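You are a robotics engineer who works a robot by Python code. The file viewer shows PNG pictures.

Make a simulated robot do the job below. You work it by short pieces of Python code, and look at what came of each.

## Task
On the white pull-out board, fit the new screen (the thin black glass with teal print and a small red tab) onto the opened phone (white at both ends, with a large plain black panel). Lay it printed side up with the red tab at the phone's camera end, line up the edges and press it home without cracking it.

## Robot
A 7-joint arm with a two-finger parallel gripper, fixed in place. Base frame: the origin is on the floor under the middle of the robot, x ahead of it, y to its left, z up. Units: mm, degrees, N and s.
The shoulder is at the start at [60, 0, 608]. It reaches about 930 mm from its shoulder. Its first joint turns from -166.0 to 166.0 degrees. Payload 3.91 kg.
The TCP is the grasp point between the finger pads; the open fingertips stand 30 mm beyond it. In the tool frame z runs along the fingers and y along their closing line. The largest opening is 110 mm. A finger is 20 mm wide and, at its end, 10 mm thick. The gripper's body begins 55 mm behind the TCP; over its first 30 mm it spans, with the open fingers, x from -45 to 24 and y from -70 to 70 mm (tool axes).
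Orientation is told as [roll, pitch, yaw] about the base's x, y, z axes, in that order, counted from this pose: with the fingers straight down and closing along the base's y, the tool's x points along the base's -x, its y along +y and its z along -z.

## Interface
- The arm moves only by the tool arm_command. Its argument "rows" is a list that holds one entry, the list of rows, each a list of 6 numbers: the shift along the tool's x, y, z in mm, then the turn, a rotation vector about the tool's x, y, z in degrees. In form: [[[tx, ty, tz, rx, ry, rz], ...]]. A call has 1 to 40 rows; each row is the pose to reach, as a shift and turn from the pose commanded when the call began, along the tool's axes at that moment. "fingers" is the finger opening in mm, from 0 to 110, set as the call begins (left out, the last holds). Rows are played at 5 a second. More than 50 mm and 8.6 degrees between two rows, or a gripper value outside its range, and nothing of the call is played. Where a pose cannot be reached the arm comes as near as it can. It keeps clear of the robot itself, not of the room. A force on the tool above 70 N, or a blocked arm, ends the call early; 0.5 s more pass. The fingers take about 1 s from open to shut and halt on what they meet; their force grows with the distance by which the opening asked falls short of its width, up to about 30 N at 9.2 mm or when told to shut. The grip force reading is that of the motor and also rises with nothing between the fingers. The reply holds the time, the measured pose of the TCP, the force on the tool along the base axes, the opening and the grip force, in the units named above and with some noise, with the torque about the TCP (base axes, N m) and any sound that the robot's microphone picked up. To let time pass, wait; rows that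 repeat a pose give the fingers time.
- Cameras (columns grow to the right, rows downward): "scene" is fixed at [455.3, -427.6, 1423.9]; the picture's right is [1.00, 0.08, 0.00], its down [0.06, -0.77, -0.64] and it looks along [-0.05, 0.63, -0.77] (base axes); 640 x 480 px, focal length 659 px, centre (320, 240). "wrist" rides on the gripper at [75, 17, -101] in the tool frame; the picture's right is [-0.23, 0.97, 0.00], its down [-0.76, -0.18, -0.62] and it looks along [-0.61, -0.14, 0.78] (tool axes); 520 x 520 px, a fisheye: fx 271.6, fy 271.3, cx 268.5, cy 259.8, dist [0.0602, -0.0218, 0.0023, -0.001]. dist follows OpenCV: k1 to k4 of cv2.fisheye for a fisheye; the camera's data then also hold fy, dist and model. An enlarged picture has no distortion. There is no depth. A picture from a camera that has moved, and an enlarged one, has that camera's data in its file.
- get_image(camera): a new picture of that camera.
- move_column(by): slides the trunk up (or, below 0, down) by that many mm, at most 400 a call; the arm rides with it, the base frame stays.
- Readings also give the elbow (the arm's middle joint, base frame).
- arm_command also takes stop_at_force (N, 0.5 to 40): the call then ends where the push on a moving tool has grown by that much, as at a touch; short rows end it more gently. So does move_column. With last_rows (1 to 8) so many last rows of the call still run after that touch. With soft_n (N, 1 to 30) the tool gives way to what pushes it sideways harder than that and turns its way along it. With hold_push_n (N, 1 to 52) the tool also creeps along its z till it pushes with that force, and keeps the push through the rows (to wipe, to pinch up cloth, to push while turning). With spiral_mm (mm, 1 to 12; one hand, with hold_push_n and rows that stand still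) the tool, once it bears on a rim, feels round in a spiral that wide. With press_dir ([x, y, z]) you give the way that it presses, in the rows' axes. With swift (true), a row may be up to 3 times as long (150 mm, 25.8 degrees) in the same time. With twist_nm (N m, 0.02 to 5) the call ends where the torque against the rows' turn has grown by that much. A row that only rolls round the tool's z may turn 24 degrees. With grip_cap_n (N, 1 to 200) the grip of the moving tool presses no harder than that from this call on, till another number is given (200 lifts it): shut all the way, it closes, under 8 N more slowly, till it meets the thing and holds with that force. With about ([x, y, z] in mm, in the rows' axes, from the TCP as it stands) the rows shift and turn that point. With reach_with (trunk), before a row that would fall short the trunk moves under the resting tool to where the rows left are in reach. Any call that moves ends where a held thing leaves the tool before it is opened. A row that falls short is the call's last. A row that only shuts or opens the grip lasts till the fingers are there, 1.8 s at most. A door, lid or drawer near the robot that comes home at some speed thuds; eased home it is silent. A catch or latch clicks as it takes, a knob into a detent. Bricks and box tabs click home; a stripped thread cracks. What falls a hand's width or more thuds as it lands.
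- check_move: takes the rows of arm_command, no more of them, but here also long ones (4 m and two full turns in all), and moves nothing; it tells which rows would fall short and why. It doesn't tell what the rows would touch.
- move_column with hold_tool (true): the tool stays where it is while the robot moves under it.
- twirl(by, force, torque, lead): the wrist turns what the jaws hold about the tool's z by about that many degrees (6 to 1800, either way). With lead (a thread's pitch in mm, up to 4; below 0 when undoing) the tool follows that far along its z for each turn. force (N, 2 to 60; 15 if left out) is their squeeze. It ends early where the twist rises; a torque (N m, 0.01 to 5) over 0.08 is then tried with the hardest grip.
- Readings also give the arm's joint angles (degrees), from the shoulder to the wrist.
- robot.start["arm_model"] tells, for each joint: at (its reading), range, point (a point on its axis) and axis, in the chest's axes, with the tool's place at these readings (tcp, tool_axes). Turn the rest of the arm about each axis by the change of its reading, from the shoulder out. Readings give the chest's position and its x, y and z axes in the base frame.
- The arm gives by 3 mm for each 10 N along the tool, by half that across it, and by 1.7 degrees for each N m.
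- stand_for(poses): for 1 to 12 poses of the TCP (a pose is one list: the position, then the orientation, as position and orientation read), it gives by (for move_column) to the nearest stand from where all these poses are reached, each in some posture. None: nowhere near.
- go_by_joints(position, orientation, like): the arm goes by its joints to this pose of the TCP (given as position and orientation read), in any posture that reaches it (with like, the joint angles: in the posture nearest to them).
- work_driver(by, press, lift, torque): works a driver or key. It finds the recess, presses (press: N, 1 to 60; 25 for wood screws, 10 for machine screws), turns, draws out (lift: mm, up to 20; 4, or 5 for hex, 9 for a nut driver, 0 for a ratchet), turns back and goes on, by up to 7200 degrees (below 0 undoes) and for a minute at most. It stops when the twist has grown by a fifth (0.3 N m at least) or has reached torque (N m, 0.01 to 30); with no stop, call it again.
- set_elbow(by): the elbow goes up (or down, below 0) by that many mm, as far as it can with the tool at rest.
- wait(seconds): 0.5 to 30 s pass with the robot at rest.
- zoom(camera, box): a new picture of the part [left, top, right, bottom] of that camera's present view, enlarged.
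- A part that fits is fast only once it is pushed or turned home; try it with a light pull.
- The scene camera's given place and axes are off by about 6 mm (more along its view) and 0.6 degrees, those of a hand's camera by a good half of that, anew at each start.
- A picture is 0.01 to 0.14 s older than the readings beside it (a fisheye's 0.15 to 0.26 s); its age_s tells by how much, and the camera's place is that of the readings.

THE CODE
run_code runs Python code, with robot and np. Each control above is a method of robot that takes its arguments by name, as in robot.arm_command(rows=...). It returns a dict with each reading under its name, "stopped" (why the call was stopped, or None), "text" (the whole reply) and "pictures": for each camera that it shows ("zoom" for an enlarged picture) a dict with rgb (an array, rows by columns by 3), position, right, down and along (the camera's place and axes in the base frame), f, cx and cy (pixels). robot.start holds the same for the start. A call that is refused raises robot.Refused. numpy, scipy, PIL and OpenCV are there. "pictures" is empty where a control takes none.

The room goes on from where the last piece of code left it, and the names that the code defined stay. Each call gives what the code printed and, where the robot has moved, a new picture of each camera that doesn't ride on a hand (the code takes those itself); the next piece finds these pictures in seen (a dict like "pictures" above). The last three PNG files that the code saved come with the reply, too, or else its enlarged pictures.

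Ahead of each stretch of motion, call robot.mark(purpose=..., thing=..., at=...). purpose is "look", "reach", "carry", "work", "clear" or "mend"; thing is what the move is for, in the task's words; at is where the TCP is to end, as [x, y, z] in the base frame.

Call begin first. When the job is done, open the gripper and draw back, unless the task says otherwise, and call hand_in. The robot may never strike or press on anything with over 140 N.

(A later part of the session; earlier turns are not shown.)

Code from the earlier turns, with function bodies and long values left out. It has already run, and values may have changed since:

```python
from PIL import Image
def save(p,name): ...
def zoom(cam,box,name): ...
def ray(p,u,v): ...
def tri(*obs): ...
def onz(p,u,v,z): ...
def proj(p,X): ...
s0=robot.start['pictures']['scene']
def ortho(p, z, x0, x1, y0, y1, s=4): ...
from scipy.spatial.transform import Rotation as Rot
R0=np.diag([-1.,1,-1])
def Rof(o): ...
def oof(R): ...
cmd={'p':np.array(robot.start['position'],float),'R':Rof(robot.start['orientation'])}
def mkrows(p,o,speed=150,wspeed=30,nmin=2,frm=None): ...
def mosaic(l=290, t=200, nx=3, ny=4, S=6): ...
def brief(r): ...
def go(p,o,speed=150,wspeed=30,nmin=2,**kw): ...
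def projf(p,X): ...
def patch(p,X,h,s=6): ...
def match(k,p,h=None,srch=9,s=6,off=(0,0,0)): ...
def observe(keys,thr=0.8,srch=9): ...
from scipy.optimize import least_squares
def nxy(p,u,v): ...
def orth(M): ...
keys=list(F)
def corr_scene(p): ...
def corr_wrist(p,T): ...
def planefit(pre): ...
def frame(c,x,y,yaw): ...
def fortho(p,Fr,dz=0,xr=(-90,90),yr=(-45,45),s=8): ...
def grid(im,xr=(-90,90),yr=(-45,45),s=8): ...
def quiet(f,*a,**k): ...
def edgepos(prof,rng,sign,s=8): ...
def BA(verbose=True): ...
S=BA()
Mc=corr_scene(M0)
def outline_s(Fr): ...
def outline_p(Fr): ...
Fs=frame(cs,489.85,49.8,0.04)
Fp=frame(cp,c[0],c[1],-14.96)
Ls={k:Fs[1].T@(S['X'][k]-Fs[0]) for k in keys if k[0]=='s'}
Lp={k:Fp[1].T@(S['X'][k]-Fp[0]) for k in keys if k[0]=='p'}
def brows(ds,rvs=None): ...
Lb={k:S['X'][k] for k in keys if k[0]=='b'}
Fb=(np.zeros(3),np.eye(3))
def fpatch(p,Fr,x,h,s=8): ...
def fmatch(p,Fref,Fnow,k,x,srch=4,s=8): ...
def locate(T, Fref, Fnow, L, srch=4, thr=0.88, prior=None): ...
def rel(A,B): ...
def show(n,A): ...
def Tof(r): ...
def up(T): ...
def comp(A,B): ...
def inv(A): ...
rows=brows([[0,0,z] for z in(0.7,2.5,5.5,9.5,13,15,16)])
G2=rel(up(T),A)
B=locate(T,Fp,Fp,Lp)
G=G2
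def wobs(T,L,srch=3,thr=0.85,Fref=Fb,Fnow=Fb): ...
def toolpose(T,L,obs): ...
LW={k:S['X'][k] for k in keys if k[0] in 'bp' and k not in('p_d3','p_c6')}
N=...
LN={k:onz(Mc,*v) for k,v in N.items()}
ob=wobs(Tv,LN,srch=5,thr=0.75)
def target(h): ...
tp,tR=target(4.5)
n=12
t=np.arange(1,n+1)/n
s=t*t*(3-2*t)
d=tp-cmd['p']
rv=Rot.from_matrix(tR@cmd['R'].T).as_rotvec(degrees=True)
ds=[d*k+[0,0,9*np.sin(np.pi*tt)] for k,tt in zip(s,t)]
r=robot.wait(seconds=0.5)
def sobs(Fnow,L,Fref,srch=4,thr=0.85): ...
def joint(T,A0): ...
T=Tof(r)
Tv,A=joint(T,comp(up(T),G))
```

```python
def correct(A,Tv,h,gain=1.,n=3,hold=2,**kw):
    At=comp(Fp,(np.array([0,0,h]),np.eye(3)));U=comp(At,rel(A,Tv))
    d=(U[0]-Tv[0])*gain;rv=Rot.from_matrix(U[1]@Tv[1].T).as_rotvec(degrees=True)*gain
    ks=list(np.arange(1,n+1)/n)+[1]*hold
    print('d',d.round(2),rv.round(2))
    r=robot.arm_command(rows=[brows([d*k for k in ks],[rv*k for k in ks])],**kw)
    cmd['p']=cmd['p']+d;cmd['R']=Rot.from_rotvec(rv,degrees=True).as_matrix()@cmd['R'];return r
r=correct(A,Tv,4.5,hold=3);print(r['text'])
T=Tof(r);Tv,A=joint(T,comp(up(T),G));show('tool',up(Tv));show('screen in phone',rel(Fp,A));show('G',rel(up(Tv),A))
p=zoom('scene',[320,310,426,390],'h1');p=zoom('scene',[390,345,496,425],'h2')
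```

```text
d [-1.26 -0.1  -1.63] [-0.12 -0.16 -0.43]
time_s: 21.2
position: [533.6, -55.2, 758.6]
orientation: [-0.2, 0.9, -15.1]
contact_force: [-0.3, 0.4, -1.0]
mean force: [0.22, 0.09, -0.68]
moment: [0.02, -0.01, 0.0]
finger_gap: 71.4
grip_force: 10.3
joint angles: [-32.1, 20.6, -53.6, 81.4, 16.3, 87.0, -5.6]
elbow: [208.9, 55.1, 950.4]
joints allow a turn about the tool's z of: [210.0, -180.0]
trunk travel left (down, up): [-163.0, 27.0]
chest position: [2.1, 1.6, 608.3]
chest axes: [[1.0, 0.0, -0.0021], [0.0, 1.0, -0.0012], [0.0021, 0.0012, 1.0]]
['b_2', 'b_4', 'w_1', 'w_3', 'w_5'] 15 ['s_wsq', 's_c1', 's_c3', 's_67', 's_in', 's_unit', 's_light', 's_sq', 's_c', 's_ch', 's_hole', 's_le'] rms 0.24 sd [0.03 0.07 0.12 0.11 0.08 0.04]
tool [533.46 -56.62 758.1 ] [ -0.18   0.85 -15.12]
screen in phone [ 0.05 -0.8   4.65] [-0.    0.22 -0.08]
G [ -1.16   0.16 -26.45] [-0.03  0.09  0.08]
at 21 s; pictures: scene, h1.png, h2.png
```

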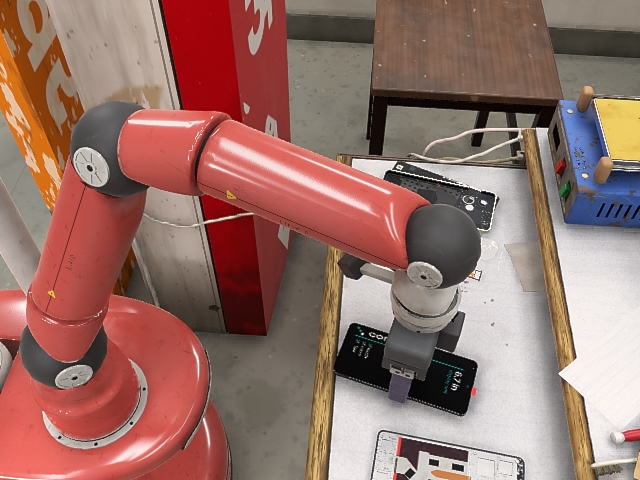

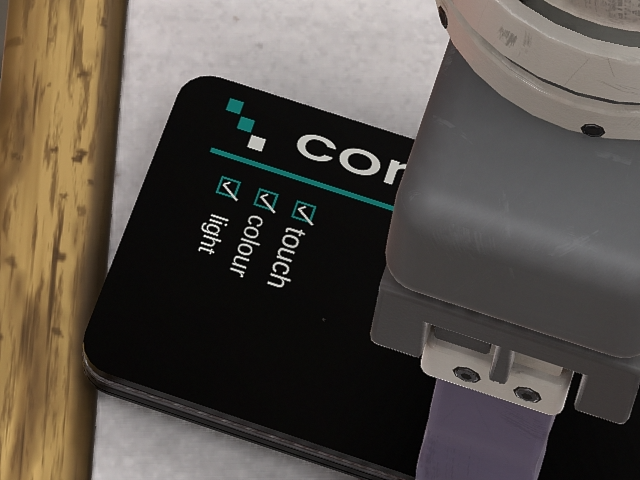

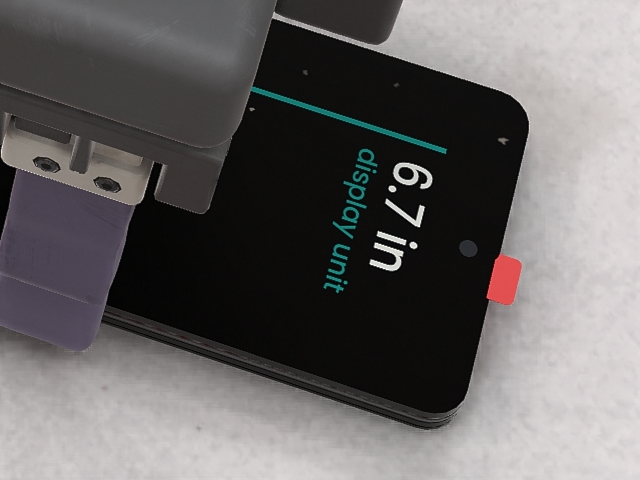

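```python
def nudge(dl,rl=(0,0,0),n=3,hold=3,**kw):
    d=Fp[1]@np.array(dl,float);rv=Fp[1]@np.array(rl,float);ks=list(np.arange(1,n+1)/n)+[1]*hold
    r=robot.arm_command(rows=[brows([d*k for k in ks],[rv*k for k in ks])],**kw)
    cmd['p']=cmd['p']+d;cmd['R']=Rot.from_rotvec(rv,degrees=True).as_matrix()@cmd['R'];return r
r=nudge([-0.05,0.55,-0.8],[0,-0.08,0]);print(r['text'])
T=Tof(r);Tv,A=joint(T,comp(up(T),G));show('tool',up(Tv));show('screen in phone',rel(Fp,A));show('G',rel(up(Tv),A))
p=zoom('scene',[320,310,426,390],'h1');p=zoom('scene',[390,345,496,425],'h2')
```

```text
time_s: 22.5
position: [532.7, -54.8, 758.2]
orientation: [-0.2, 0.5, -15.0]
contact_force: [0.2, -0.2, -0.2]
mean force: [-0.08, -0.12, -0.13]
moment: [0.02, 0.0, 0.06]
finger_gap: 71.4
grip_force: 10.1
joint angles: [-32.5, 20.2, -53.6, 82.0, 16.1, 86.3, -5.4]
elbow: [203.7, 55.1, 953.4]
joints allow a turn about the tool's z of: [210.0, -180.0]
trunk travel left (down, up): [-163.0, 27.0]
chest position: [2.1, 1.6, 608.3]
chest axes: [[1.0, 0.0, -0.0021], [0.0, 1.0, -0.0012], [0.0021, 0.0012, 1.0]]
['b_2', 'b_4', 'w_1', 'w_3', 'w_5'] 15 ['s_wsq', 's_c1', 's_c3', 's_67', 's_in', 's_unit', 's_light', 's_sq', 's_c', 's_ch', 's_hole', 's_le'] rms 0.25 sd [0.03 0.07 0.13 0.11 0.08 0.04]
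tool [533.02 -55.98 757.24] [ -0.13   0.41 -15.13]
screen in phone [-0.34 -0.27  3.79] [ 0.07 -0.2  -0.09]
G [ -1.16   0.16 -26.44] [-0.01  0.1   0.08]
at 23 s; pictures: scene, h1.png, h2.png
```

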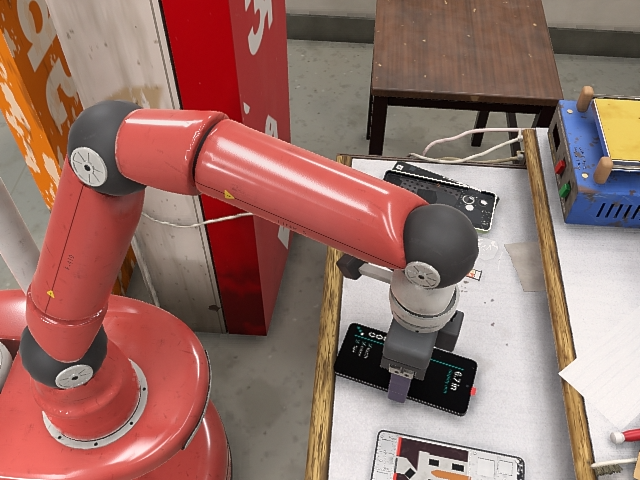

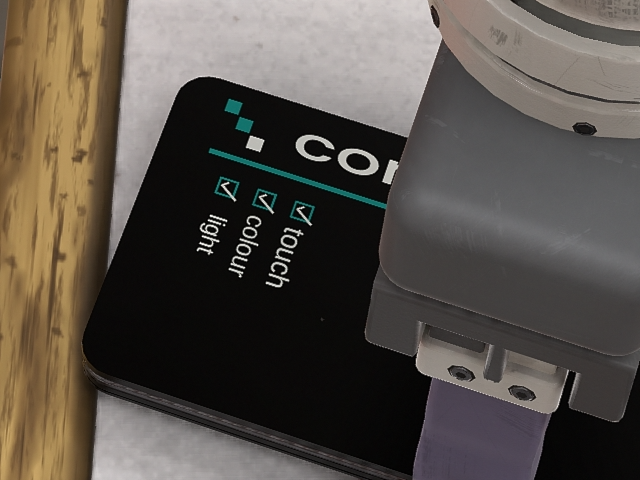

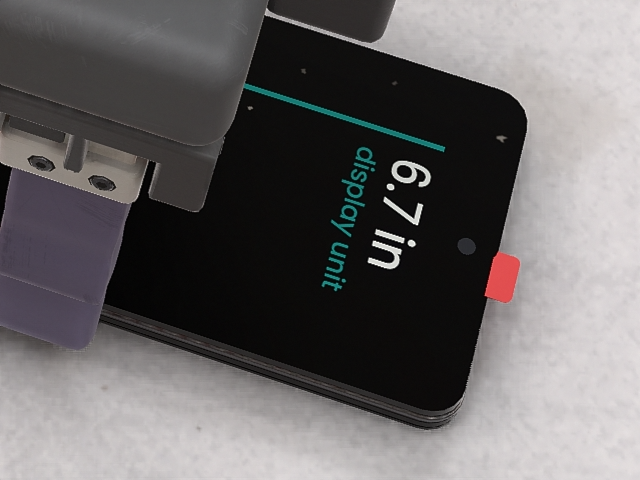

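```python
zs=[0.2,0.5,0.9,1.3,1.7,2.0,2.3,2.3,2.3]
ds=[Fp[1]@np.array([0.22,0.2,-z]) for z in zs]
r=robot.arm_command(rows=[brows(ds)],stop_at_force=2.5);print(r['text'])
T=Tof(r);Tv,A=joint(T,comp(up(T),G));show('tool',up(Tv));show('screen in phone',rel(Fp,A));show('G',rel(up(Tv),A))
p=zoom('scene',[320,310,426,390],'h1');p=zoom('scene',[390,345,496,425],'h2');p=zoom('wrist',[140,10,340,130],'h3')
```

```text
time_s: 24.6
position: [533.2, -55.7, 756.3]
orientation: [-0.2, 0.5, -15.0]
contact_force: [-0.1, 0.4, 0.6]
moment: [0.0, 0.05, -0.01]
finger_gap: 71.4
grip_force: 10.1
joint angles: [-32.4, 20.3, -53.5, 81.9, 16.2, 86.2, -5.4]
elbow: [203.9, 54.5, 951.6]
joints allow a turn about the tool's z of: [210.0, -180.0]
trunk travel left (down, up): [-163.0, 27.0]
chest position: [2.1, 1.6, 608.3]
chest axes: [[1.0, 0.0, -0.0021], [0.0, 1.0, -0.0012], [0.0021, 0.0012, 1.0]]
stopped in row 8: the force on the tool changed by as much as was asked; the commanded pose now lies on the row's line, as far along as the tool got
['b_4', 'w_1', 'w_3', 'w_5'] 15 ['s_wsq', 's_c1', 's_c3', 's_67', 's_in', 's_unit', 's_light', 's_sq', 's_c', 's_ch', 's_hole', 's_le'] rms 0.23 sd [0.03 0.07 0.13 0.11 0.09 0.04]
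tool [533.64 -56.04 756.6 ] [ -0.13   0.44 -15.14]
screen in phone [ 0.27 -0.17  3.15] [ 0.07 -0.18 -0.1 ]
G [ -1.16   0.16 -26.45] [-0.01  0.09  0.08]
at 25 s; pictures: scene, h1.png, h2.png, h3.png
```

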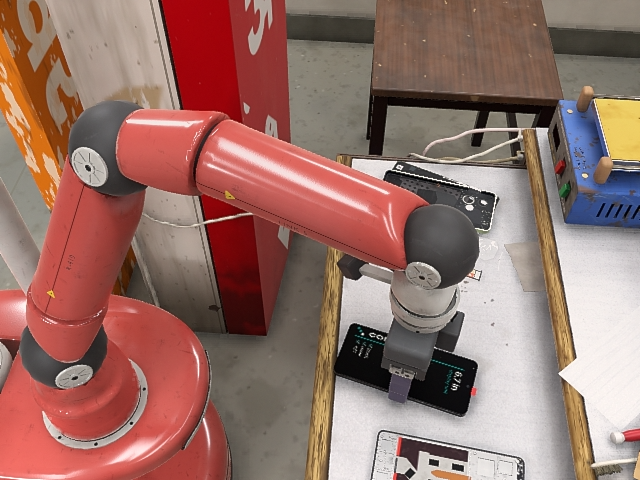

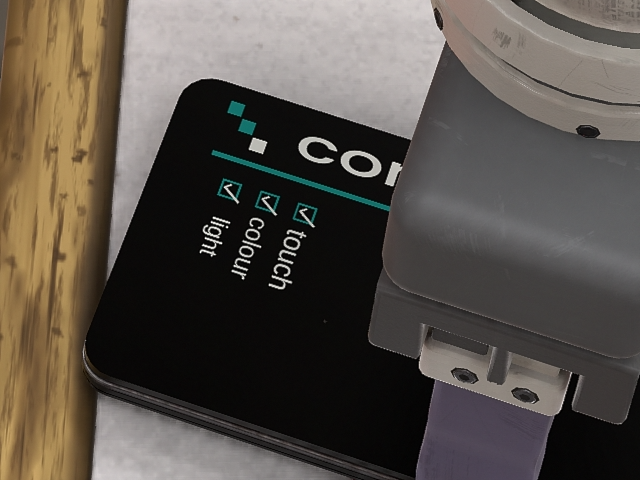

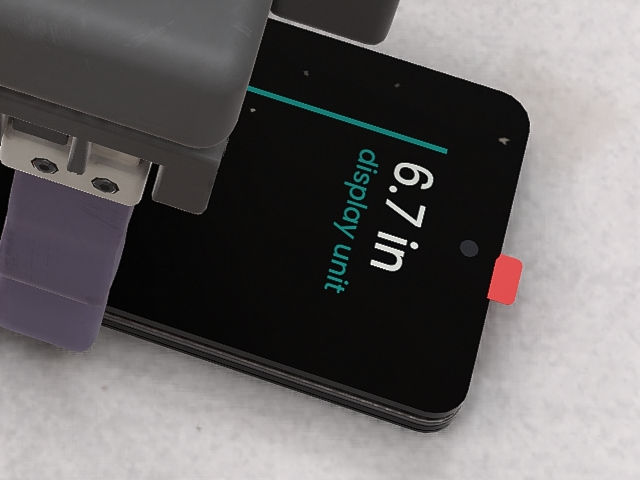

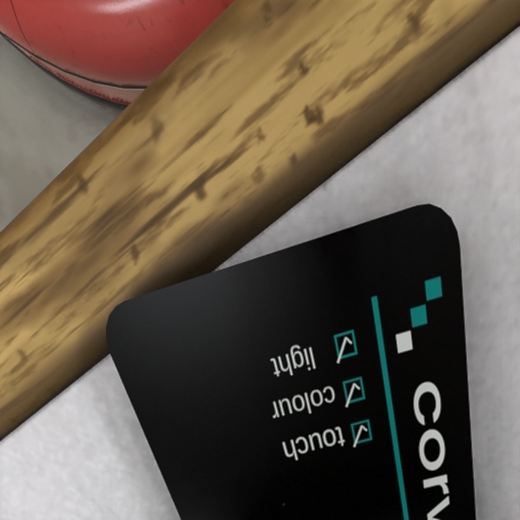

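```python
rH=r
def gam(im,g=0.5): return (255*(im/255.)**g).astype(np.uint8)
def strips(Fr,name='o.png'):
    out=[]
    for xr in((-86,-56),(56,86)):
        u,v=proj(corr_scene(s0),Fr[0]+Fr[1]@[np.mean(xr),-33,0])[0]
        ims=[]
        for i in range(4):
            p=corr_scene(robot.zoom(camera='scene',box=[int(u-53)+i,int(v-40)+i,int(u+53)+i,int(v+40)+i])['pictures']['zoom']);ims.append(fortho(p,Fr,0,xr,(-44,-24),24))
        now=np.mean(ims,0);ref=fortho(Mc,Fr,0,xr,(-44,-24),24)
        out.append(np.vstack([grid(gam(ref),xr,(-44,-24),24),grid(gam(now),xr,(-44,-24),24)]))
    Image.fromarray(np.hstack(out)).save(name)
strips(Fp)
```

```text
at 25 s; pictures: o.png
```

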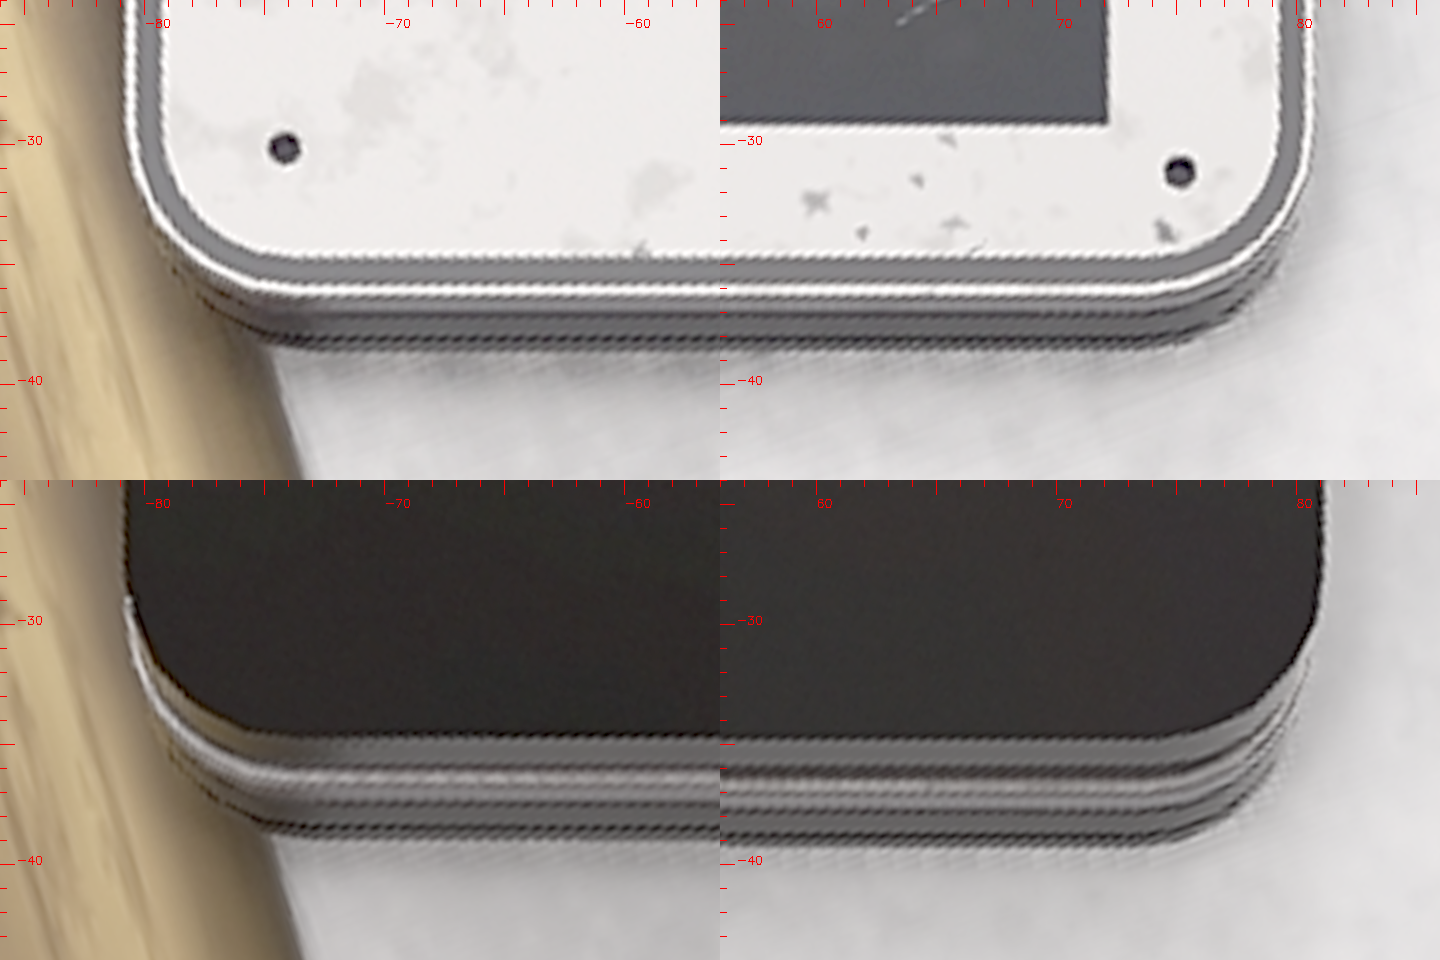

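```python
r=robot.wait(seconds=0.5);print(r['text'])
T=Tof(r);Tv,A=joint(T,comp(up(T),G));show('tool',up(Tv));show('screen in phone',rel(Fp,A))
strips(Fp)
p=zoom('wrist',[150,195,238,283],'e4');p=zoom('wrist',[300,160,388,248],'e5')
```

```text
time_s: 25.1
position: [533.0, -55.6, 756.4]
orientation: [-0.2, 0.5, -15.0]
contact_force: [-0.3, -0.6, 0.6]
mean force: [0.02, 0.07, 0.37]
moment: [-0.02, -0.01, -0.03]
finger_gap: 71.4
grip_force: 10.4
joint angles: [-32.4, 20.3, -53.5, 81.9, 16.2, 86.2, -5.4]
elbow: [203.9, 54.5, 951.6]
trunk travel left (down, up): [-163.0, 27.0]
chest position: [2.1, 1.6, 608.3]
chest axes: [[1.0, 0.0, -0.0021], [0.0, 1.0, -0.0012], [0.0021, 0.0012, 1.0]]
['b_2', 'b_4', 'w_1', 'w_3', 'w_5'] 15 ['s_wsq', 's_c1', 's_c3', 's_67', 's_in', 's_unit', 's_light', 's_sq', 's_c', 's_ch', 's_hole', 's_le'] rms 0.23 sd [0.03 0.07 0.13 0.11 0.08 0.04]
tool [533.49 -55.97 756.66] [ -0.13   0.44 -15.12]
screen in phone [ 0.12 -0.13  3.19] [ 0.07 -0.19 -0.08]
at 25 s; pictures: scene, o.png, e4.png, e5.png
```

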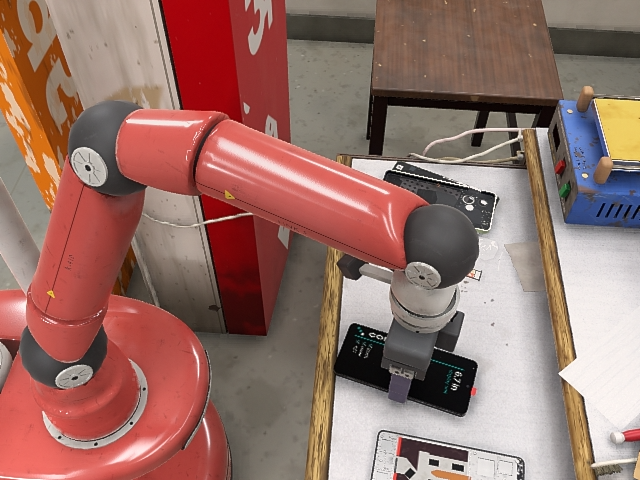

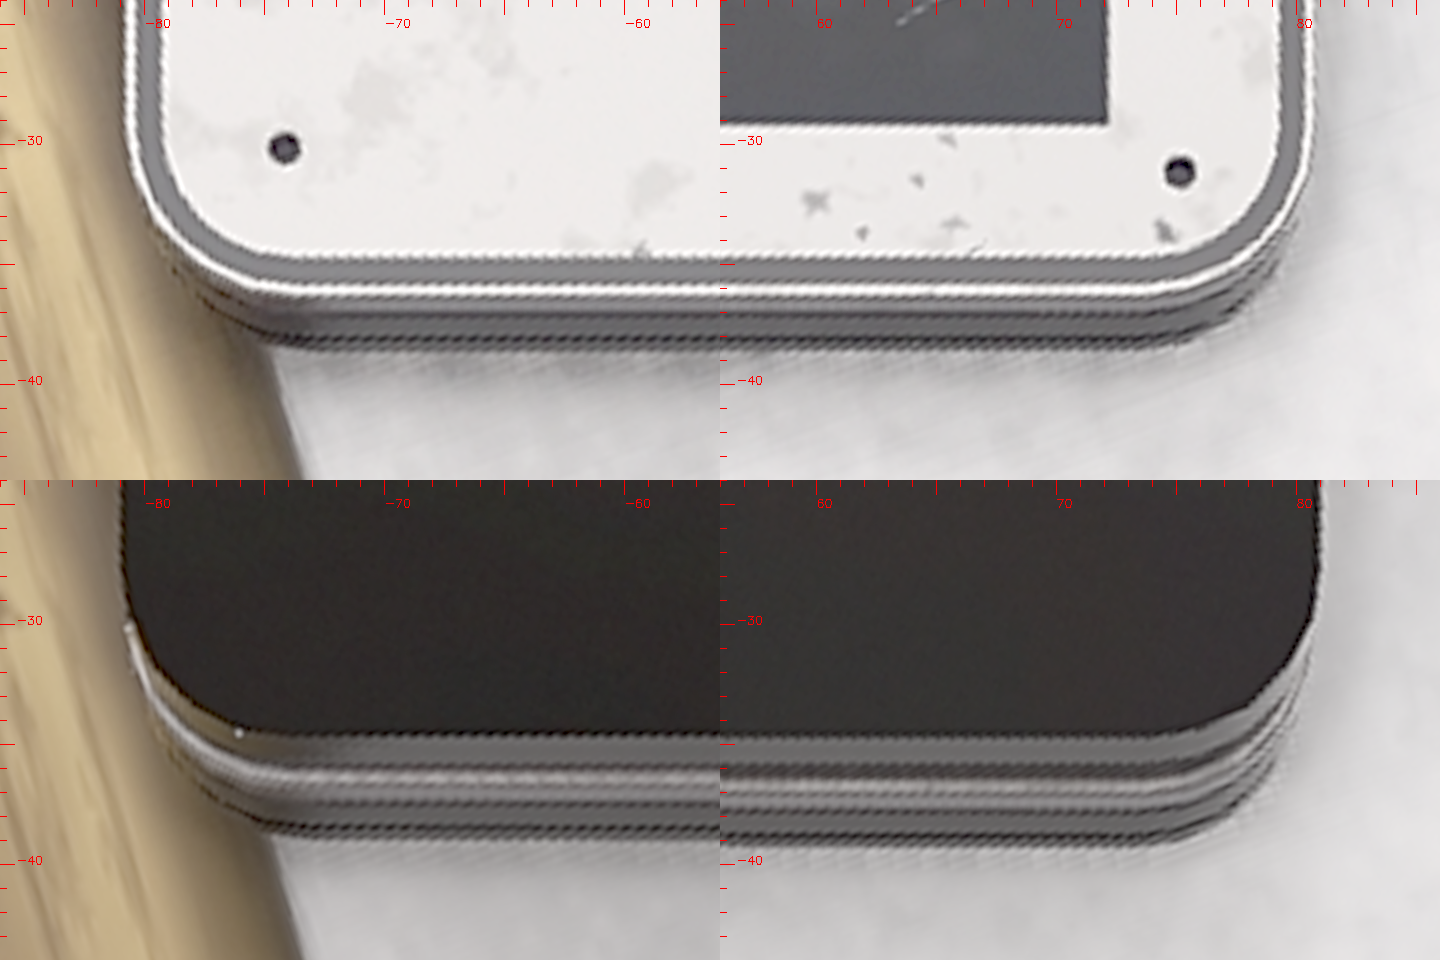

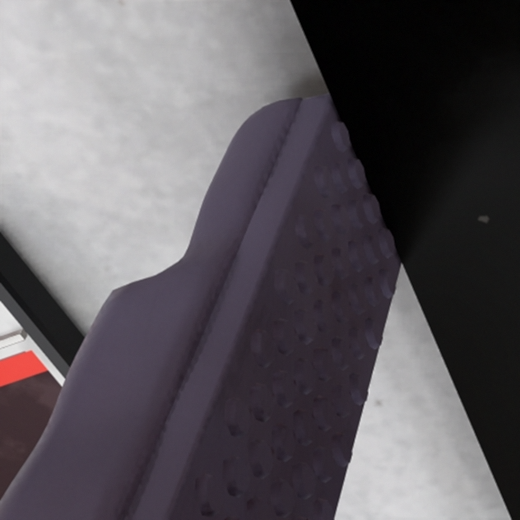

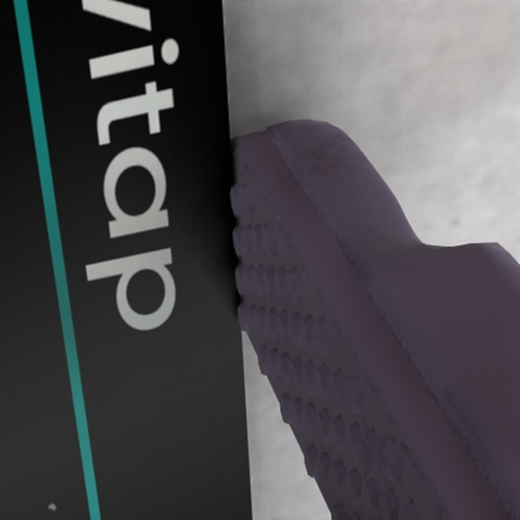

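```python
robot.mark(purpose='clear',thing='the new screen',at=[533,-55.6,756.4])
r=robot.arm_command(rows=[[[0]*6]*4],fingers=78);print(r['text']);rI=r
T=Tof(r);Tv,A=joint(T,comp(Fp,(np.array([0,-0.3,2.2]),np.eye(3))));show('tool',up(Tv));show('screen in phone',rel(Fp,A));show('G',rel(up(Tv),A))
strips(Fp)
p=zoom('wrist',[140,10,340,130],'h3');p=zoom('scene',[320,305,490,432],'h1')
```

```text
time_s: 26.4
position: [533.4, -56.0, 757.3]
orientation: [-0.3, 0.5, -15.0]
contact_force: [0.4, -0.1, 0.4]
mean force: [0.03, 0.02, 0.09]
moment: [-0.01, 0.01, -0.04]
finger_gap: 78.3
grip_force: 0.1
joint angles: [-32.4, 20.4, -53.5, 81.8, 16.2, 86.2, -5.3]
elbow: [204.4, 54.2, 952.2]
joints allow a turn about the tool's z of: [210.0, -180.0]
trunk travel left (down, up): [-163.0, 27.0]
chest position: [2.1, 1.6, 608.3]
chest axes: [[1.0, 0.0, -0.0021], [0.0, 1.0, -0.0012], [0.0021, 0.0012, 1.0]]
['b_2', 'b_4', 'w_1', 'w_3', 'w_5'] 16 ['s_wsq', 's_c1', 's_c3', 's_67', 's_in', 's_unit', 's_light', 's_sq', 's_c', 's_ch', 's_hole', 's_le'] rms 1.78 sd [0.03 0.07 0.12 0.11 0.08 0.04]
tool [534.13 -55.53 756.36] [ -0.17   0.45 -15.13]
screen in phone [ 0.12 -0.21  2.08] [-0.06  0.03 -0.08]
G [ -1.65  -0.49 -27.29] [-0.1   0.29  0.09]
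at 26 s; pictures: scene, o.png, h3.png, h1.png
```

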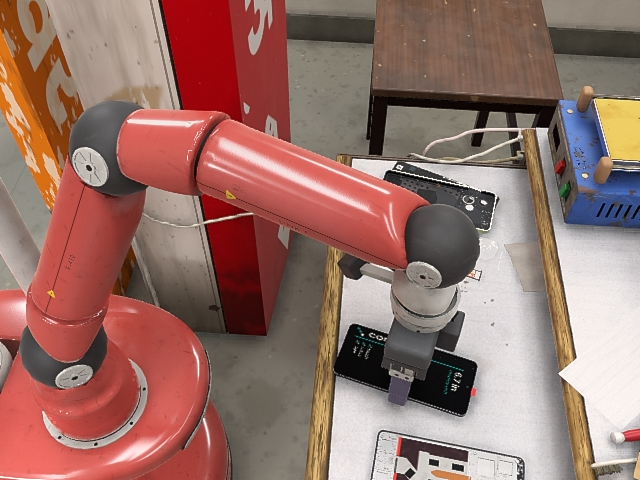

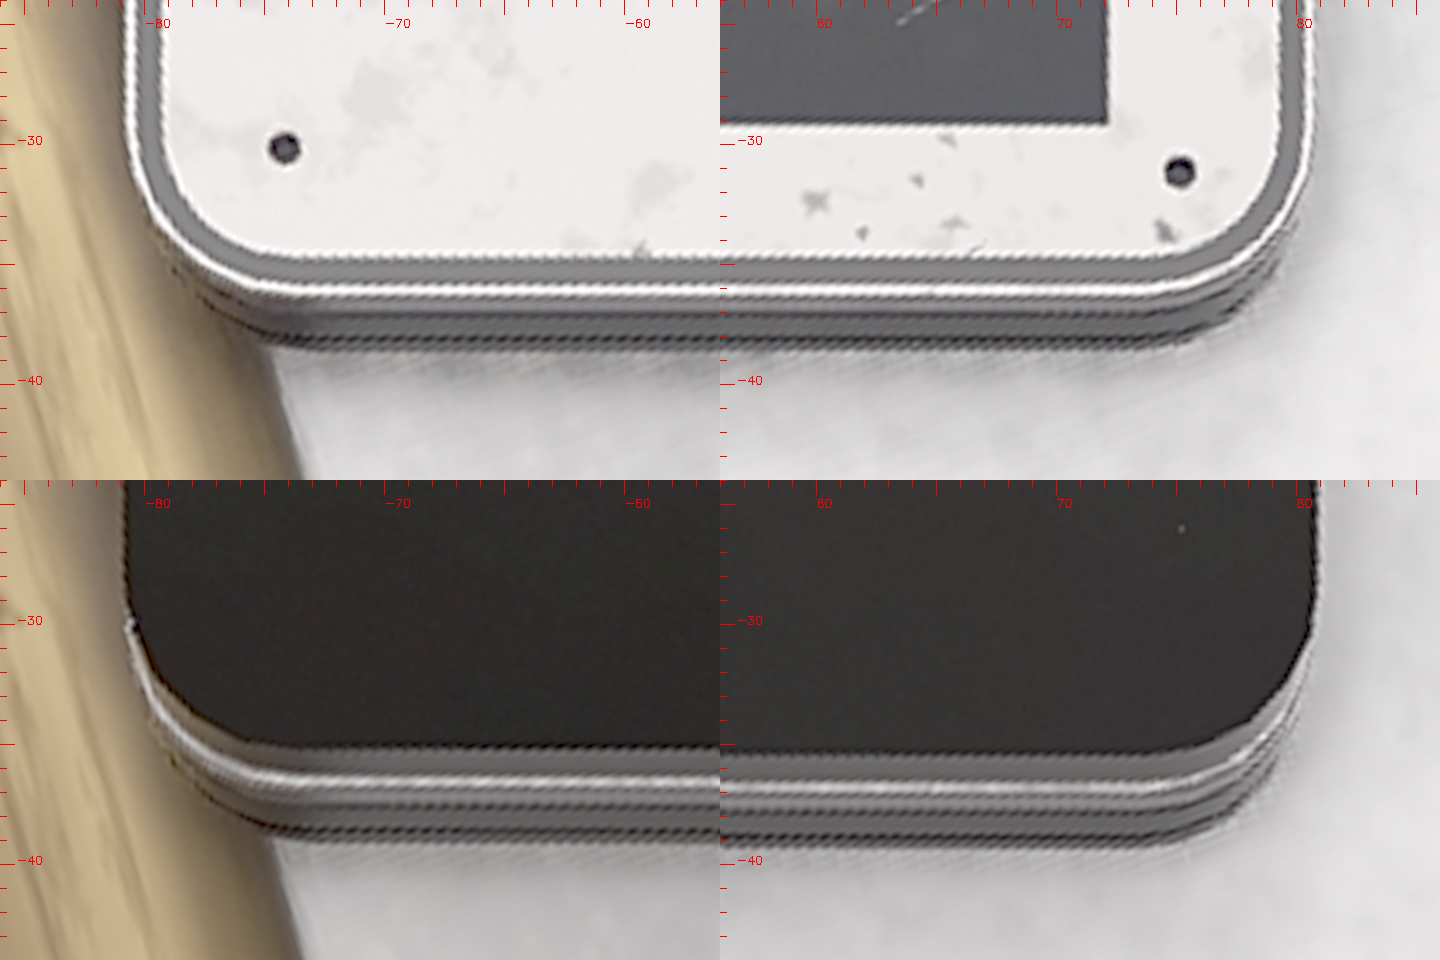

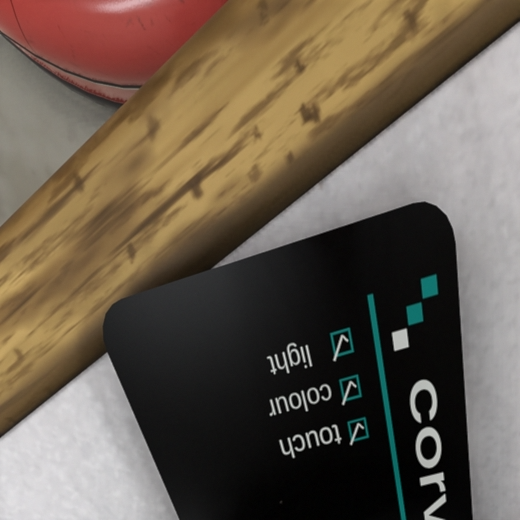

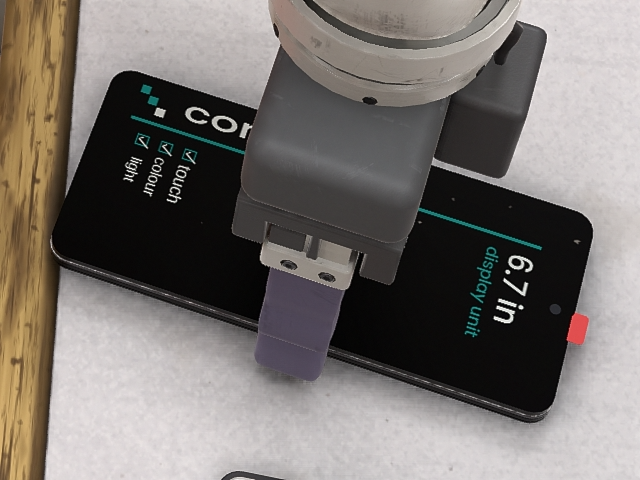

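```python
cmd['p']=np.array([533.4,-55.9,756.8])
robot.mark(purpose='work',thing='the new screen',at=[532.5,-55.8,759])
ds=[Fp[1]@np.array([-1.2*k,-0.2*k,9*k]) for k in(0.3,0.75,1)]
r=robot.arm_command(rows=[brows(ds)]);brief(r);cmd['p']=cmd['p']+ds[-1]
zs=[0.3,1,2,3,4,4.8,5.4,5.9,6.4,6.9,7.4,7.9,8.4]
r=robot.arm_command(rows=[[[0,0,z,0,0,0] for z in zs]],fingers=40,stop_at_force=2.5);print(r['text'])
if r['stopped']:
    r=robot.arm_command(rows=[[[0]*6]*10],hold_push_n=12);print(r['text'])
T=Tof(r);Tv,A=joint(T,comp(Fp,(np.array([0,-0.3,2.1]),np.eye(3))));show('tool',up(Tv));show('screen in phone',rel(Fp,A));show('G',rel(up(Tv),A))
strips(Fp);p=zoom('scene',[320,305,490,432],'h1');p=zoom('wrist',[110,20,410,320],'h3')
```

```text
{'time_s': 27.3, 'position': [531.6, -56.2, 765.6], 'orientation': [-0.3, 0.5, -15.0], 'contact_force': [0.2, -0.8, -0.2], 'moment': [0.0, -0.01, -0.01], 'finger_gap': 78.3, 'grip_force': 0.0, 'stopped': None}
time_s: 31.1
position: [531.6, -55.8, 758.8]
orientation: [-0.4, 0.6, -15.1]
contact_force: [-0.2, -0.7, -0.4]
moment: [0.03, 0.01, 0.01]
finger_gap: 40.5
grip_force: 0.0
joint angles: [-32.4, 20.1, -53.3, 81.7, 15.8, 86.6, -5.2]
elbow: [201.2, 54.6, 952.3]
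joints allow a turn about the tool's z of: [210.0, -180.0]
trunk travel left (down, up): [-163.0, 27.0]
chest position: [2.1, 1.6, 608.3]
chest axes: [[1.0, 0.0, -0.0021], [0.0, 1.0, -0.0012], [0.0021, 0.0012, 1.0]]
heard: snap
stopped in row 13: the force on the tool changed by as much as was asked; the commanded pose now lies on the row's line, as far along as the tool got
time_s: 33.4
position: [531.8, -55.3, 758.5]
orientation: [-0.3, 0.3, -15.1]
contact_force: [0.8, -0.9, 13.3]
mean force: [0.56, -0.57, 11.46]
moment: [-0.04, 0.05, 0.02]
finger_gap: 40.5
grip_force: 0.1
joint angles: [-32.4, 20.1, -53.2, 81.8, 15.8, 86.2, -5.1]
elbow: [203.5, 54.3, 953.9]
joints allow a turn about the tool's z of: [210.0, -180.0]
trunk travel left (down, up): [-163.0, 27.0]
chest position: [1.3, 1.7, 608.4]
chest axes: [[1.0, 0.0, -0.0008], [0.0, 1.0, -0.0012], [0.0008, 0.0012, 1.0]]
['b_2', 'b_4', 'w_1', 'w_3', 'w_4', 'w_5'] 13 ['s_wsq', 's_c1', 's_c3', 's_67', 's_in', 's_unit', 's_light', 's_sq', 's_c', 's_ch', 's_hole', 's_le'] rms 0.97 sd [0.03 0.07 0.13 0.13 0.09 0.04]
tool [532.5  -55.63 758.65] [ -0.27   0.29 -15.14]
screen in phone [ 0.28 -0.18  2.09] [-0.22 -0.05 -0.08]
G [ -0.     0.12 -29.56] [-0.16  0.37  0.1 ]
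at 33 s; pictures: scene, o.png, h1.png, h3.png
```

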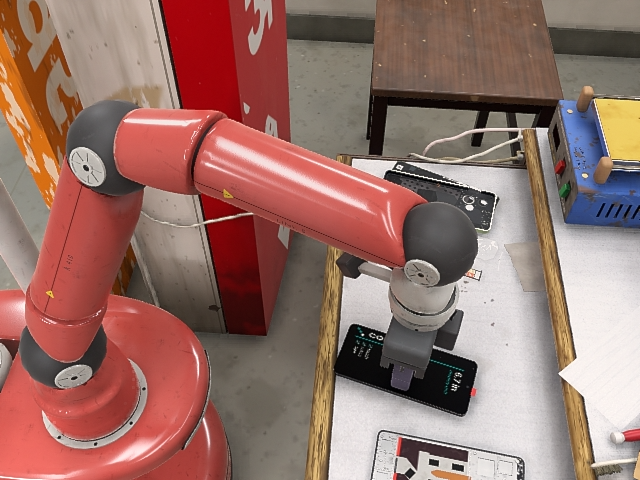

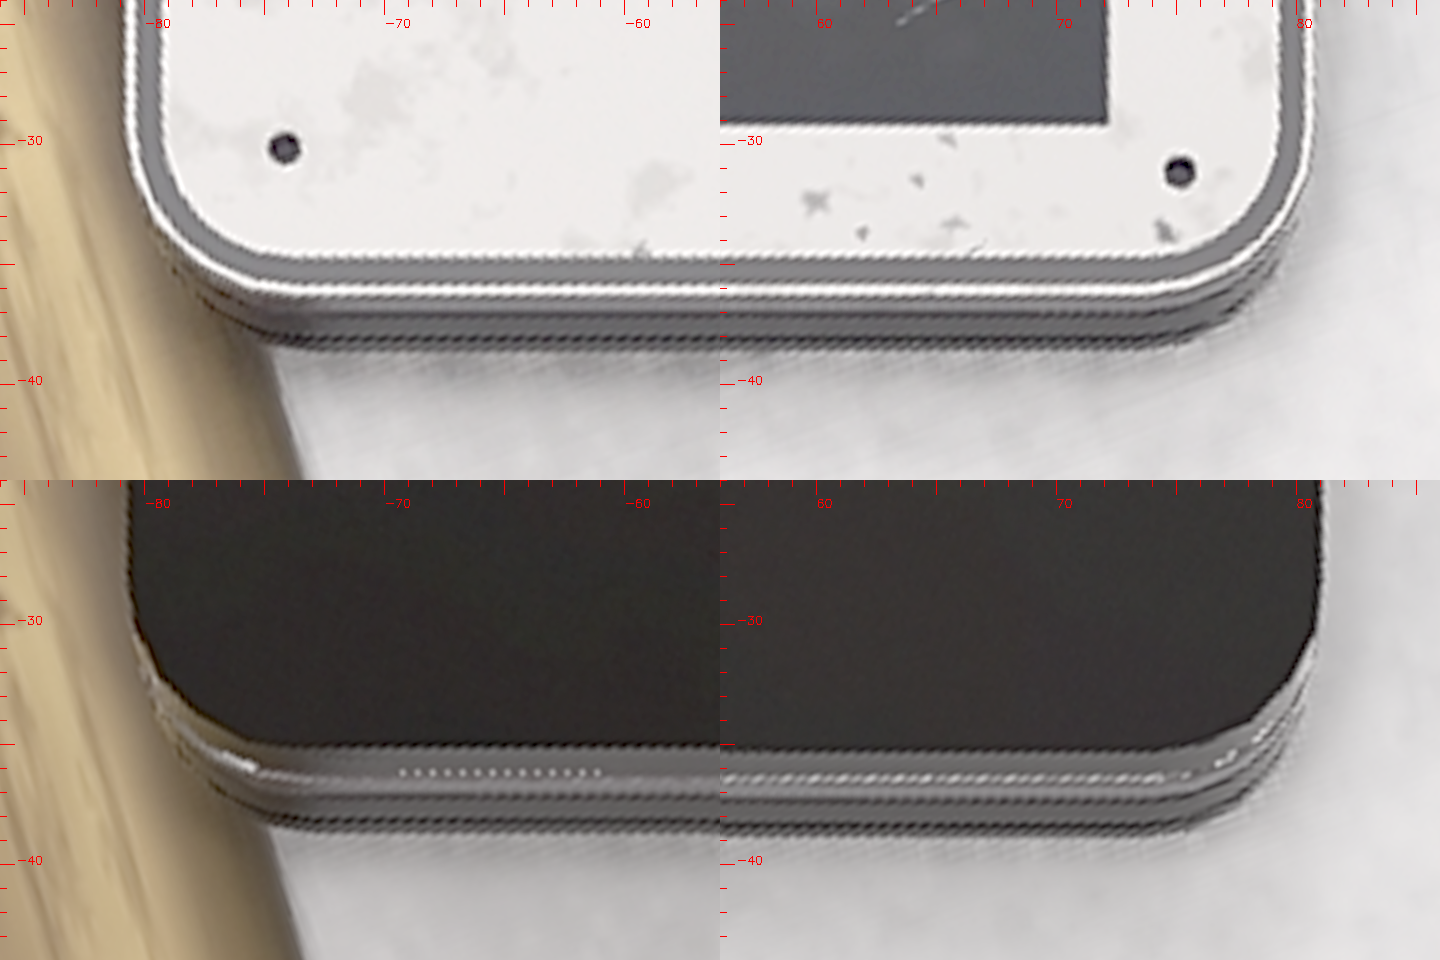

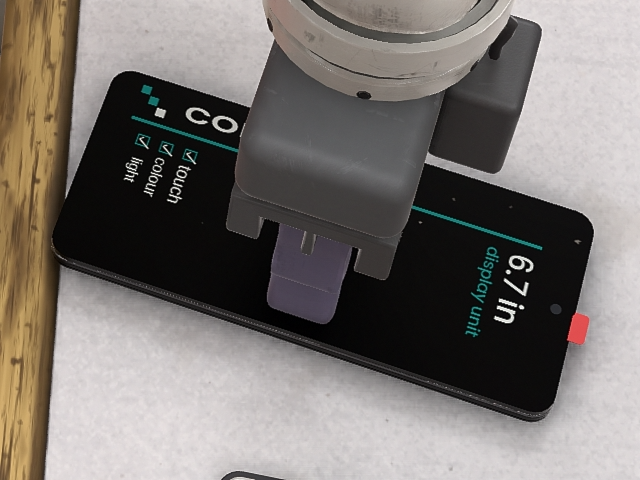

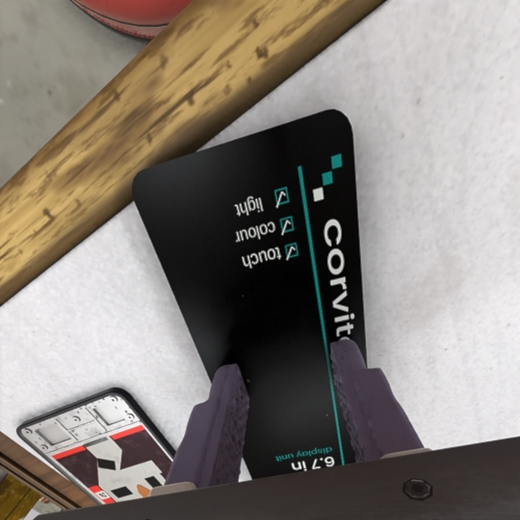

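```python
Ah=A
robot.mark(purpose='work',thing='the new screen (light pull to check it holds)',at=[532,-55.6,757])
r=robot.arm_command(rows=[[[0,0,-z,0,0,0] for z in(2,4.5,6.5,7,7)]]);brief(r)
T=Tof(r);A=locate(T,Fs,Ah,Ls);Gn=rel(up(T),A);show('G',Gn)
dz=-Gn[0][2]-27.95;print(dz)
assert 3<dz<9
r=robot.arm_command(rows=[[[0,0,k*dz,0,0,0] for k in(0,0.03,0.1,0.2,0.4,0.65,0.88,1,1,1)]],fingers=79,stop_at_force=3);print(r['text'])
T=Tof(r);A=locate(T,Fs,Ah,Ls);Gn=rel(up(T),A);show('G',Gn)
p=zoom('scene',[320,305,490,432],'h1')
```

```text
{'time_s': 34.5, 'position': [531.7, -54.6, 759.7], 'orientation': [-0.3, 0.5, -15.1], 'contact_force': [-0.4, -0.2, 0.5], 'moment': [0.02, -0.03, -0.02], 'finger_gap': 40.5, 'grip_force': 0.1, 'stopped': None}
['s_wsq', 's_c1', 's_c3', 's_v', 's_67', 's_in', 's_unit', 's_light', 's_sq', 's_c', 's_ch', 's_it'] rms 0.24 sd [0.02 0.02 0.08 0.22 0.13 0.02]
G [  0.22  -0.15 -30.31] [0.03 0.2  0.08]
2.363573099172143
Traceback (most recent call last):
  File "code34", line 6, in <module>
    assert 3<dz<9
           ^^^^^^
AssertionError
at 35 s; pictures: scene, 726_zoom.png, 727_zoom.png, 728_zoom.png
```

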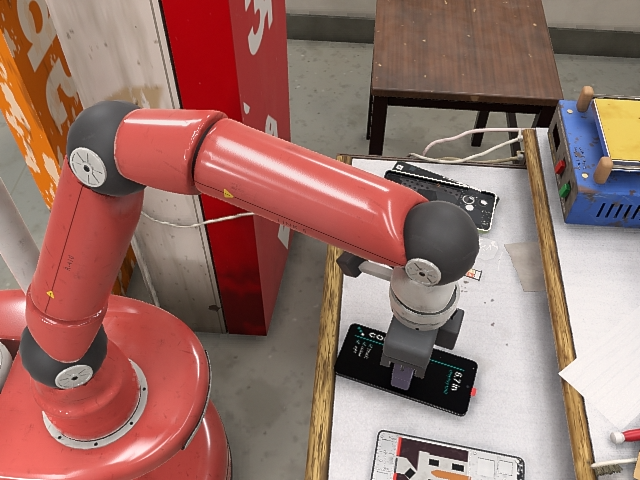

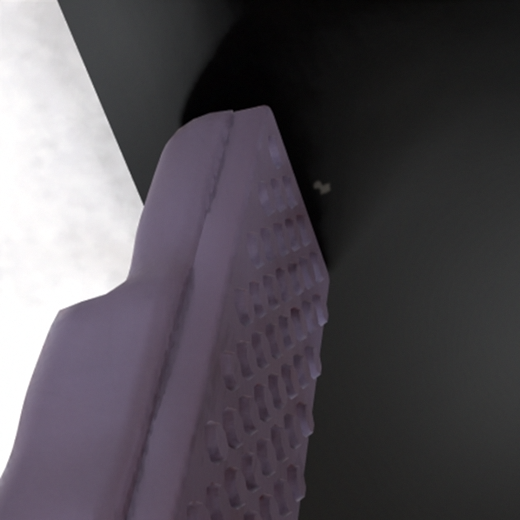

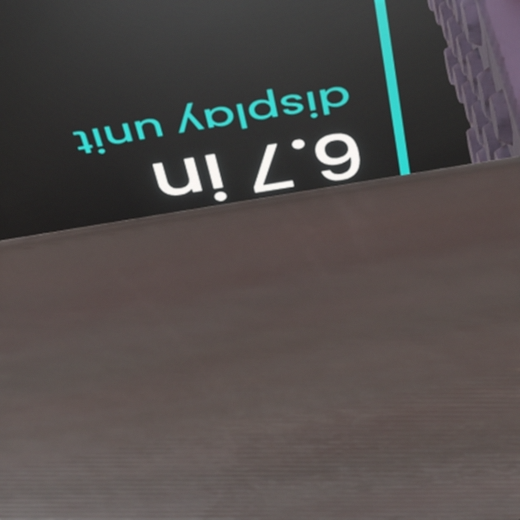

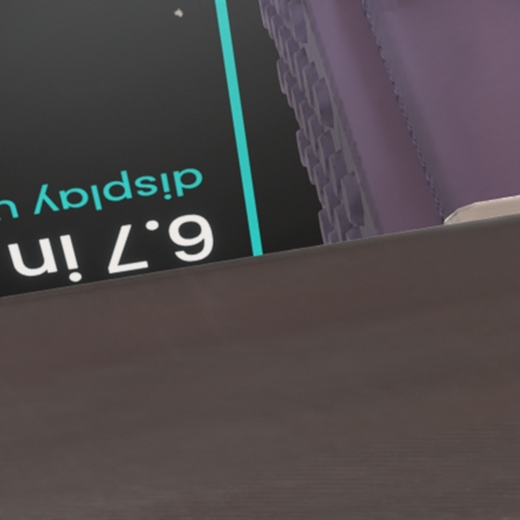

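```python
r=robot.arm_command(rows=[[[0,0,z,0,0,0] for z in(-0.6,-1,-1,-0.8,-0.2,0.8,1.8,2.4,2.4,2.4)]],fingers=79,stop_at_force=3);print(r['text'])
T=Tof(r);A=locate(T,Fs,Ah,Ls);Gn=rel(up(T),A);show('G',Gn)
p=zoom('scene',[320,305,490,432],'h1')
```

```text
time_s: 37.1
position: [532.5, -54.9, 757.8]
orientation: [-0.3, 0.6, -15.1]
contact_force: [0.1, 0.5, -0.6]
mean force: [-0.28, -0.21, -0.14]
moment: [0.01, -0.02, -0.03]
finger_gap: 79.3
grip_force: 0.2
joint angles: [-32.4, 20.0, -53.0, 81.9, 15.6, 86.4, -4.9]
elbow: [201.7, 57.0, 954.3]
joints allow a turn about the tool's z of: [210.0, -180.0]
trunk travel left (down, up): [-163.0, 27.0]
chest position: [2.1, 1.6, 608.3]
chest axes: [[1.0, 0.0, -0.0021], [0.0, 1.0, -0.0012], [0.0021, 0.0012, 1.0]]
['s_wsq', 's_c1', 's_c3', 's_p', 's_v', 's_67', 's_in', 's_unit', 's_sp', 's_light', 's_sq', 's_c', 's_ch', 's_it', 's_sp2'] rms 0.28 sd [0.02 0.02 0.05 0.12 0.08 0.02]
G [  0.43  -0.17 -28.74] [0.14 0.16 0.1 ]
at 37 s; pictures: scene, h1.png
```

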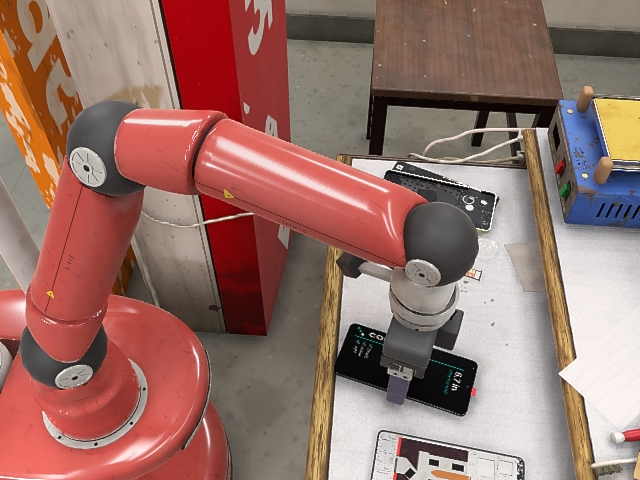

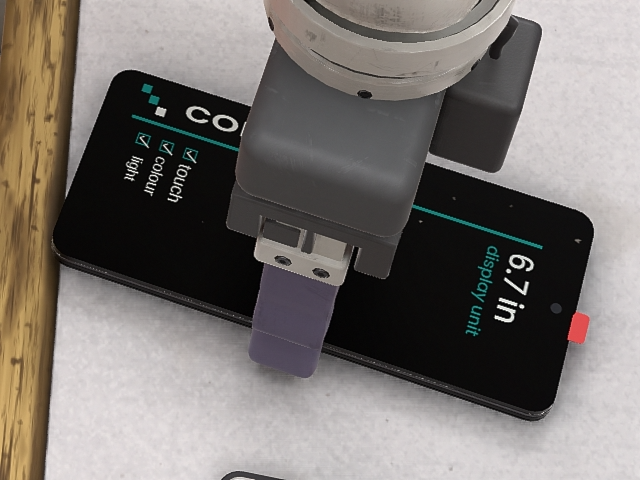

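```python
r=robot.arm_command(rows=[[[0,0,0.9,0,0,0]]]);brief(r)
r=robot.arm_command(rows=[[[0]*6]*4],fingers=68);print(r['text'])
T=Tof(r);A=locate(T,Fs,Ah,Ls);Gn=rel(up(T),A);show('G',Gn)
p=zoom('scene',[350,345,456,425],'h1')
```

```text
{'time_s': 37.7, 'position': [532.9, -54.4, 757.7], 'orientation': [-0.3, 0.6, -15.1], 'contact_force': [0.1, -0.6, -0.7], 'moment': [0.0, 0.03, 0.02], 'finger_gap': 79.3, 'grip_force': 0.0, 'stopped': None}
time_s: 38.9
position: [531.5, -55.2, 758.7]
orientation: [-0.4, 0.6, -15.1]
contact_force: [0.2, 0.6, -0.1]
mean force: [0.09, -0.04, 0.04]
moment: [0.0, -0.03, 0.04]
finger_gap: 71.4
grip_force: 9.1
joint angles: [-32.4, 20.0, -53.0, 82.0, 15.6, 86.3, -4.9]
elbow: [202.6, 53.6, 953.0]
joints allow a turn about the tool's z of: [210.0, -180.0]
trunk travel left (down, up): [-163.0, 27.0]
chest position: [2.1, 1.6, 608.3]
chest axes: [[1.0, 0.0, -0.0021], [0.0, 1.0, -0.0012], [0.0021, 0.0012, 1.0]]
['s_wsq', 's_c1', 's_c3', 's_p', 's_v', 's_in', 's_unit', 's_sp', 's_light', 's_sq', 's_c', 's_ch', 's_it', 's_sp2'] rms 0.38 sd [0.02 0.02 0.05 0.13 0.09 0.02]
G [  0.44   0.16 -28.11] [0.15 0.1  0.11]
at 39 s; pictures: scene, h1.png
```

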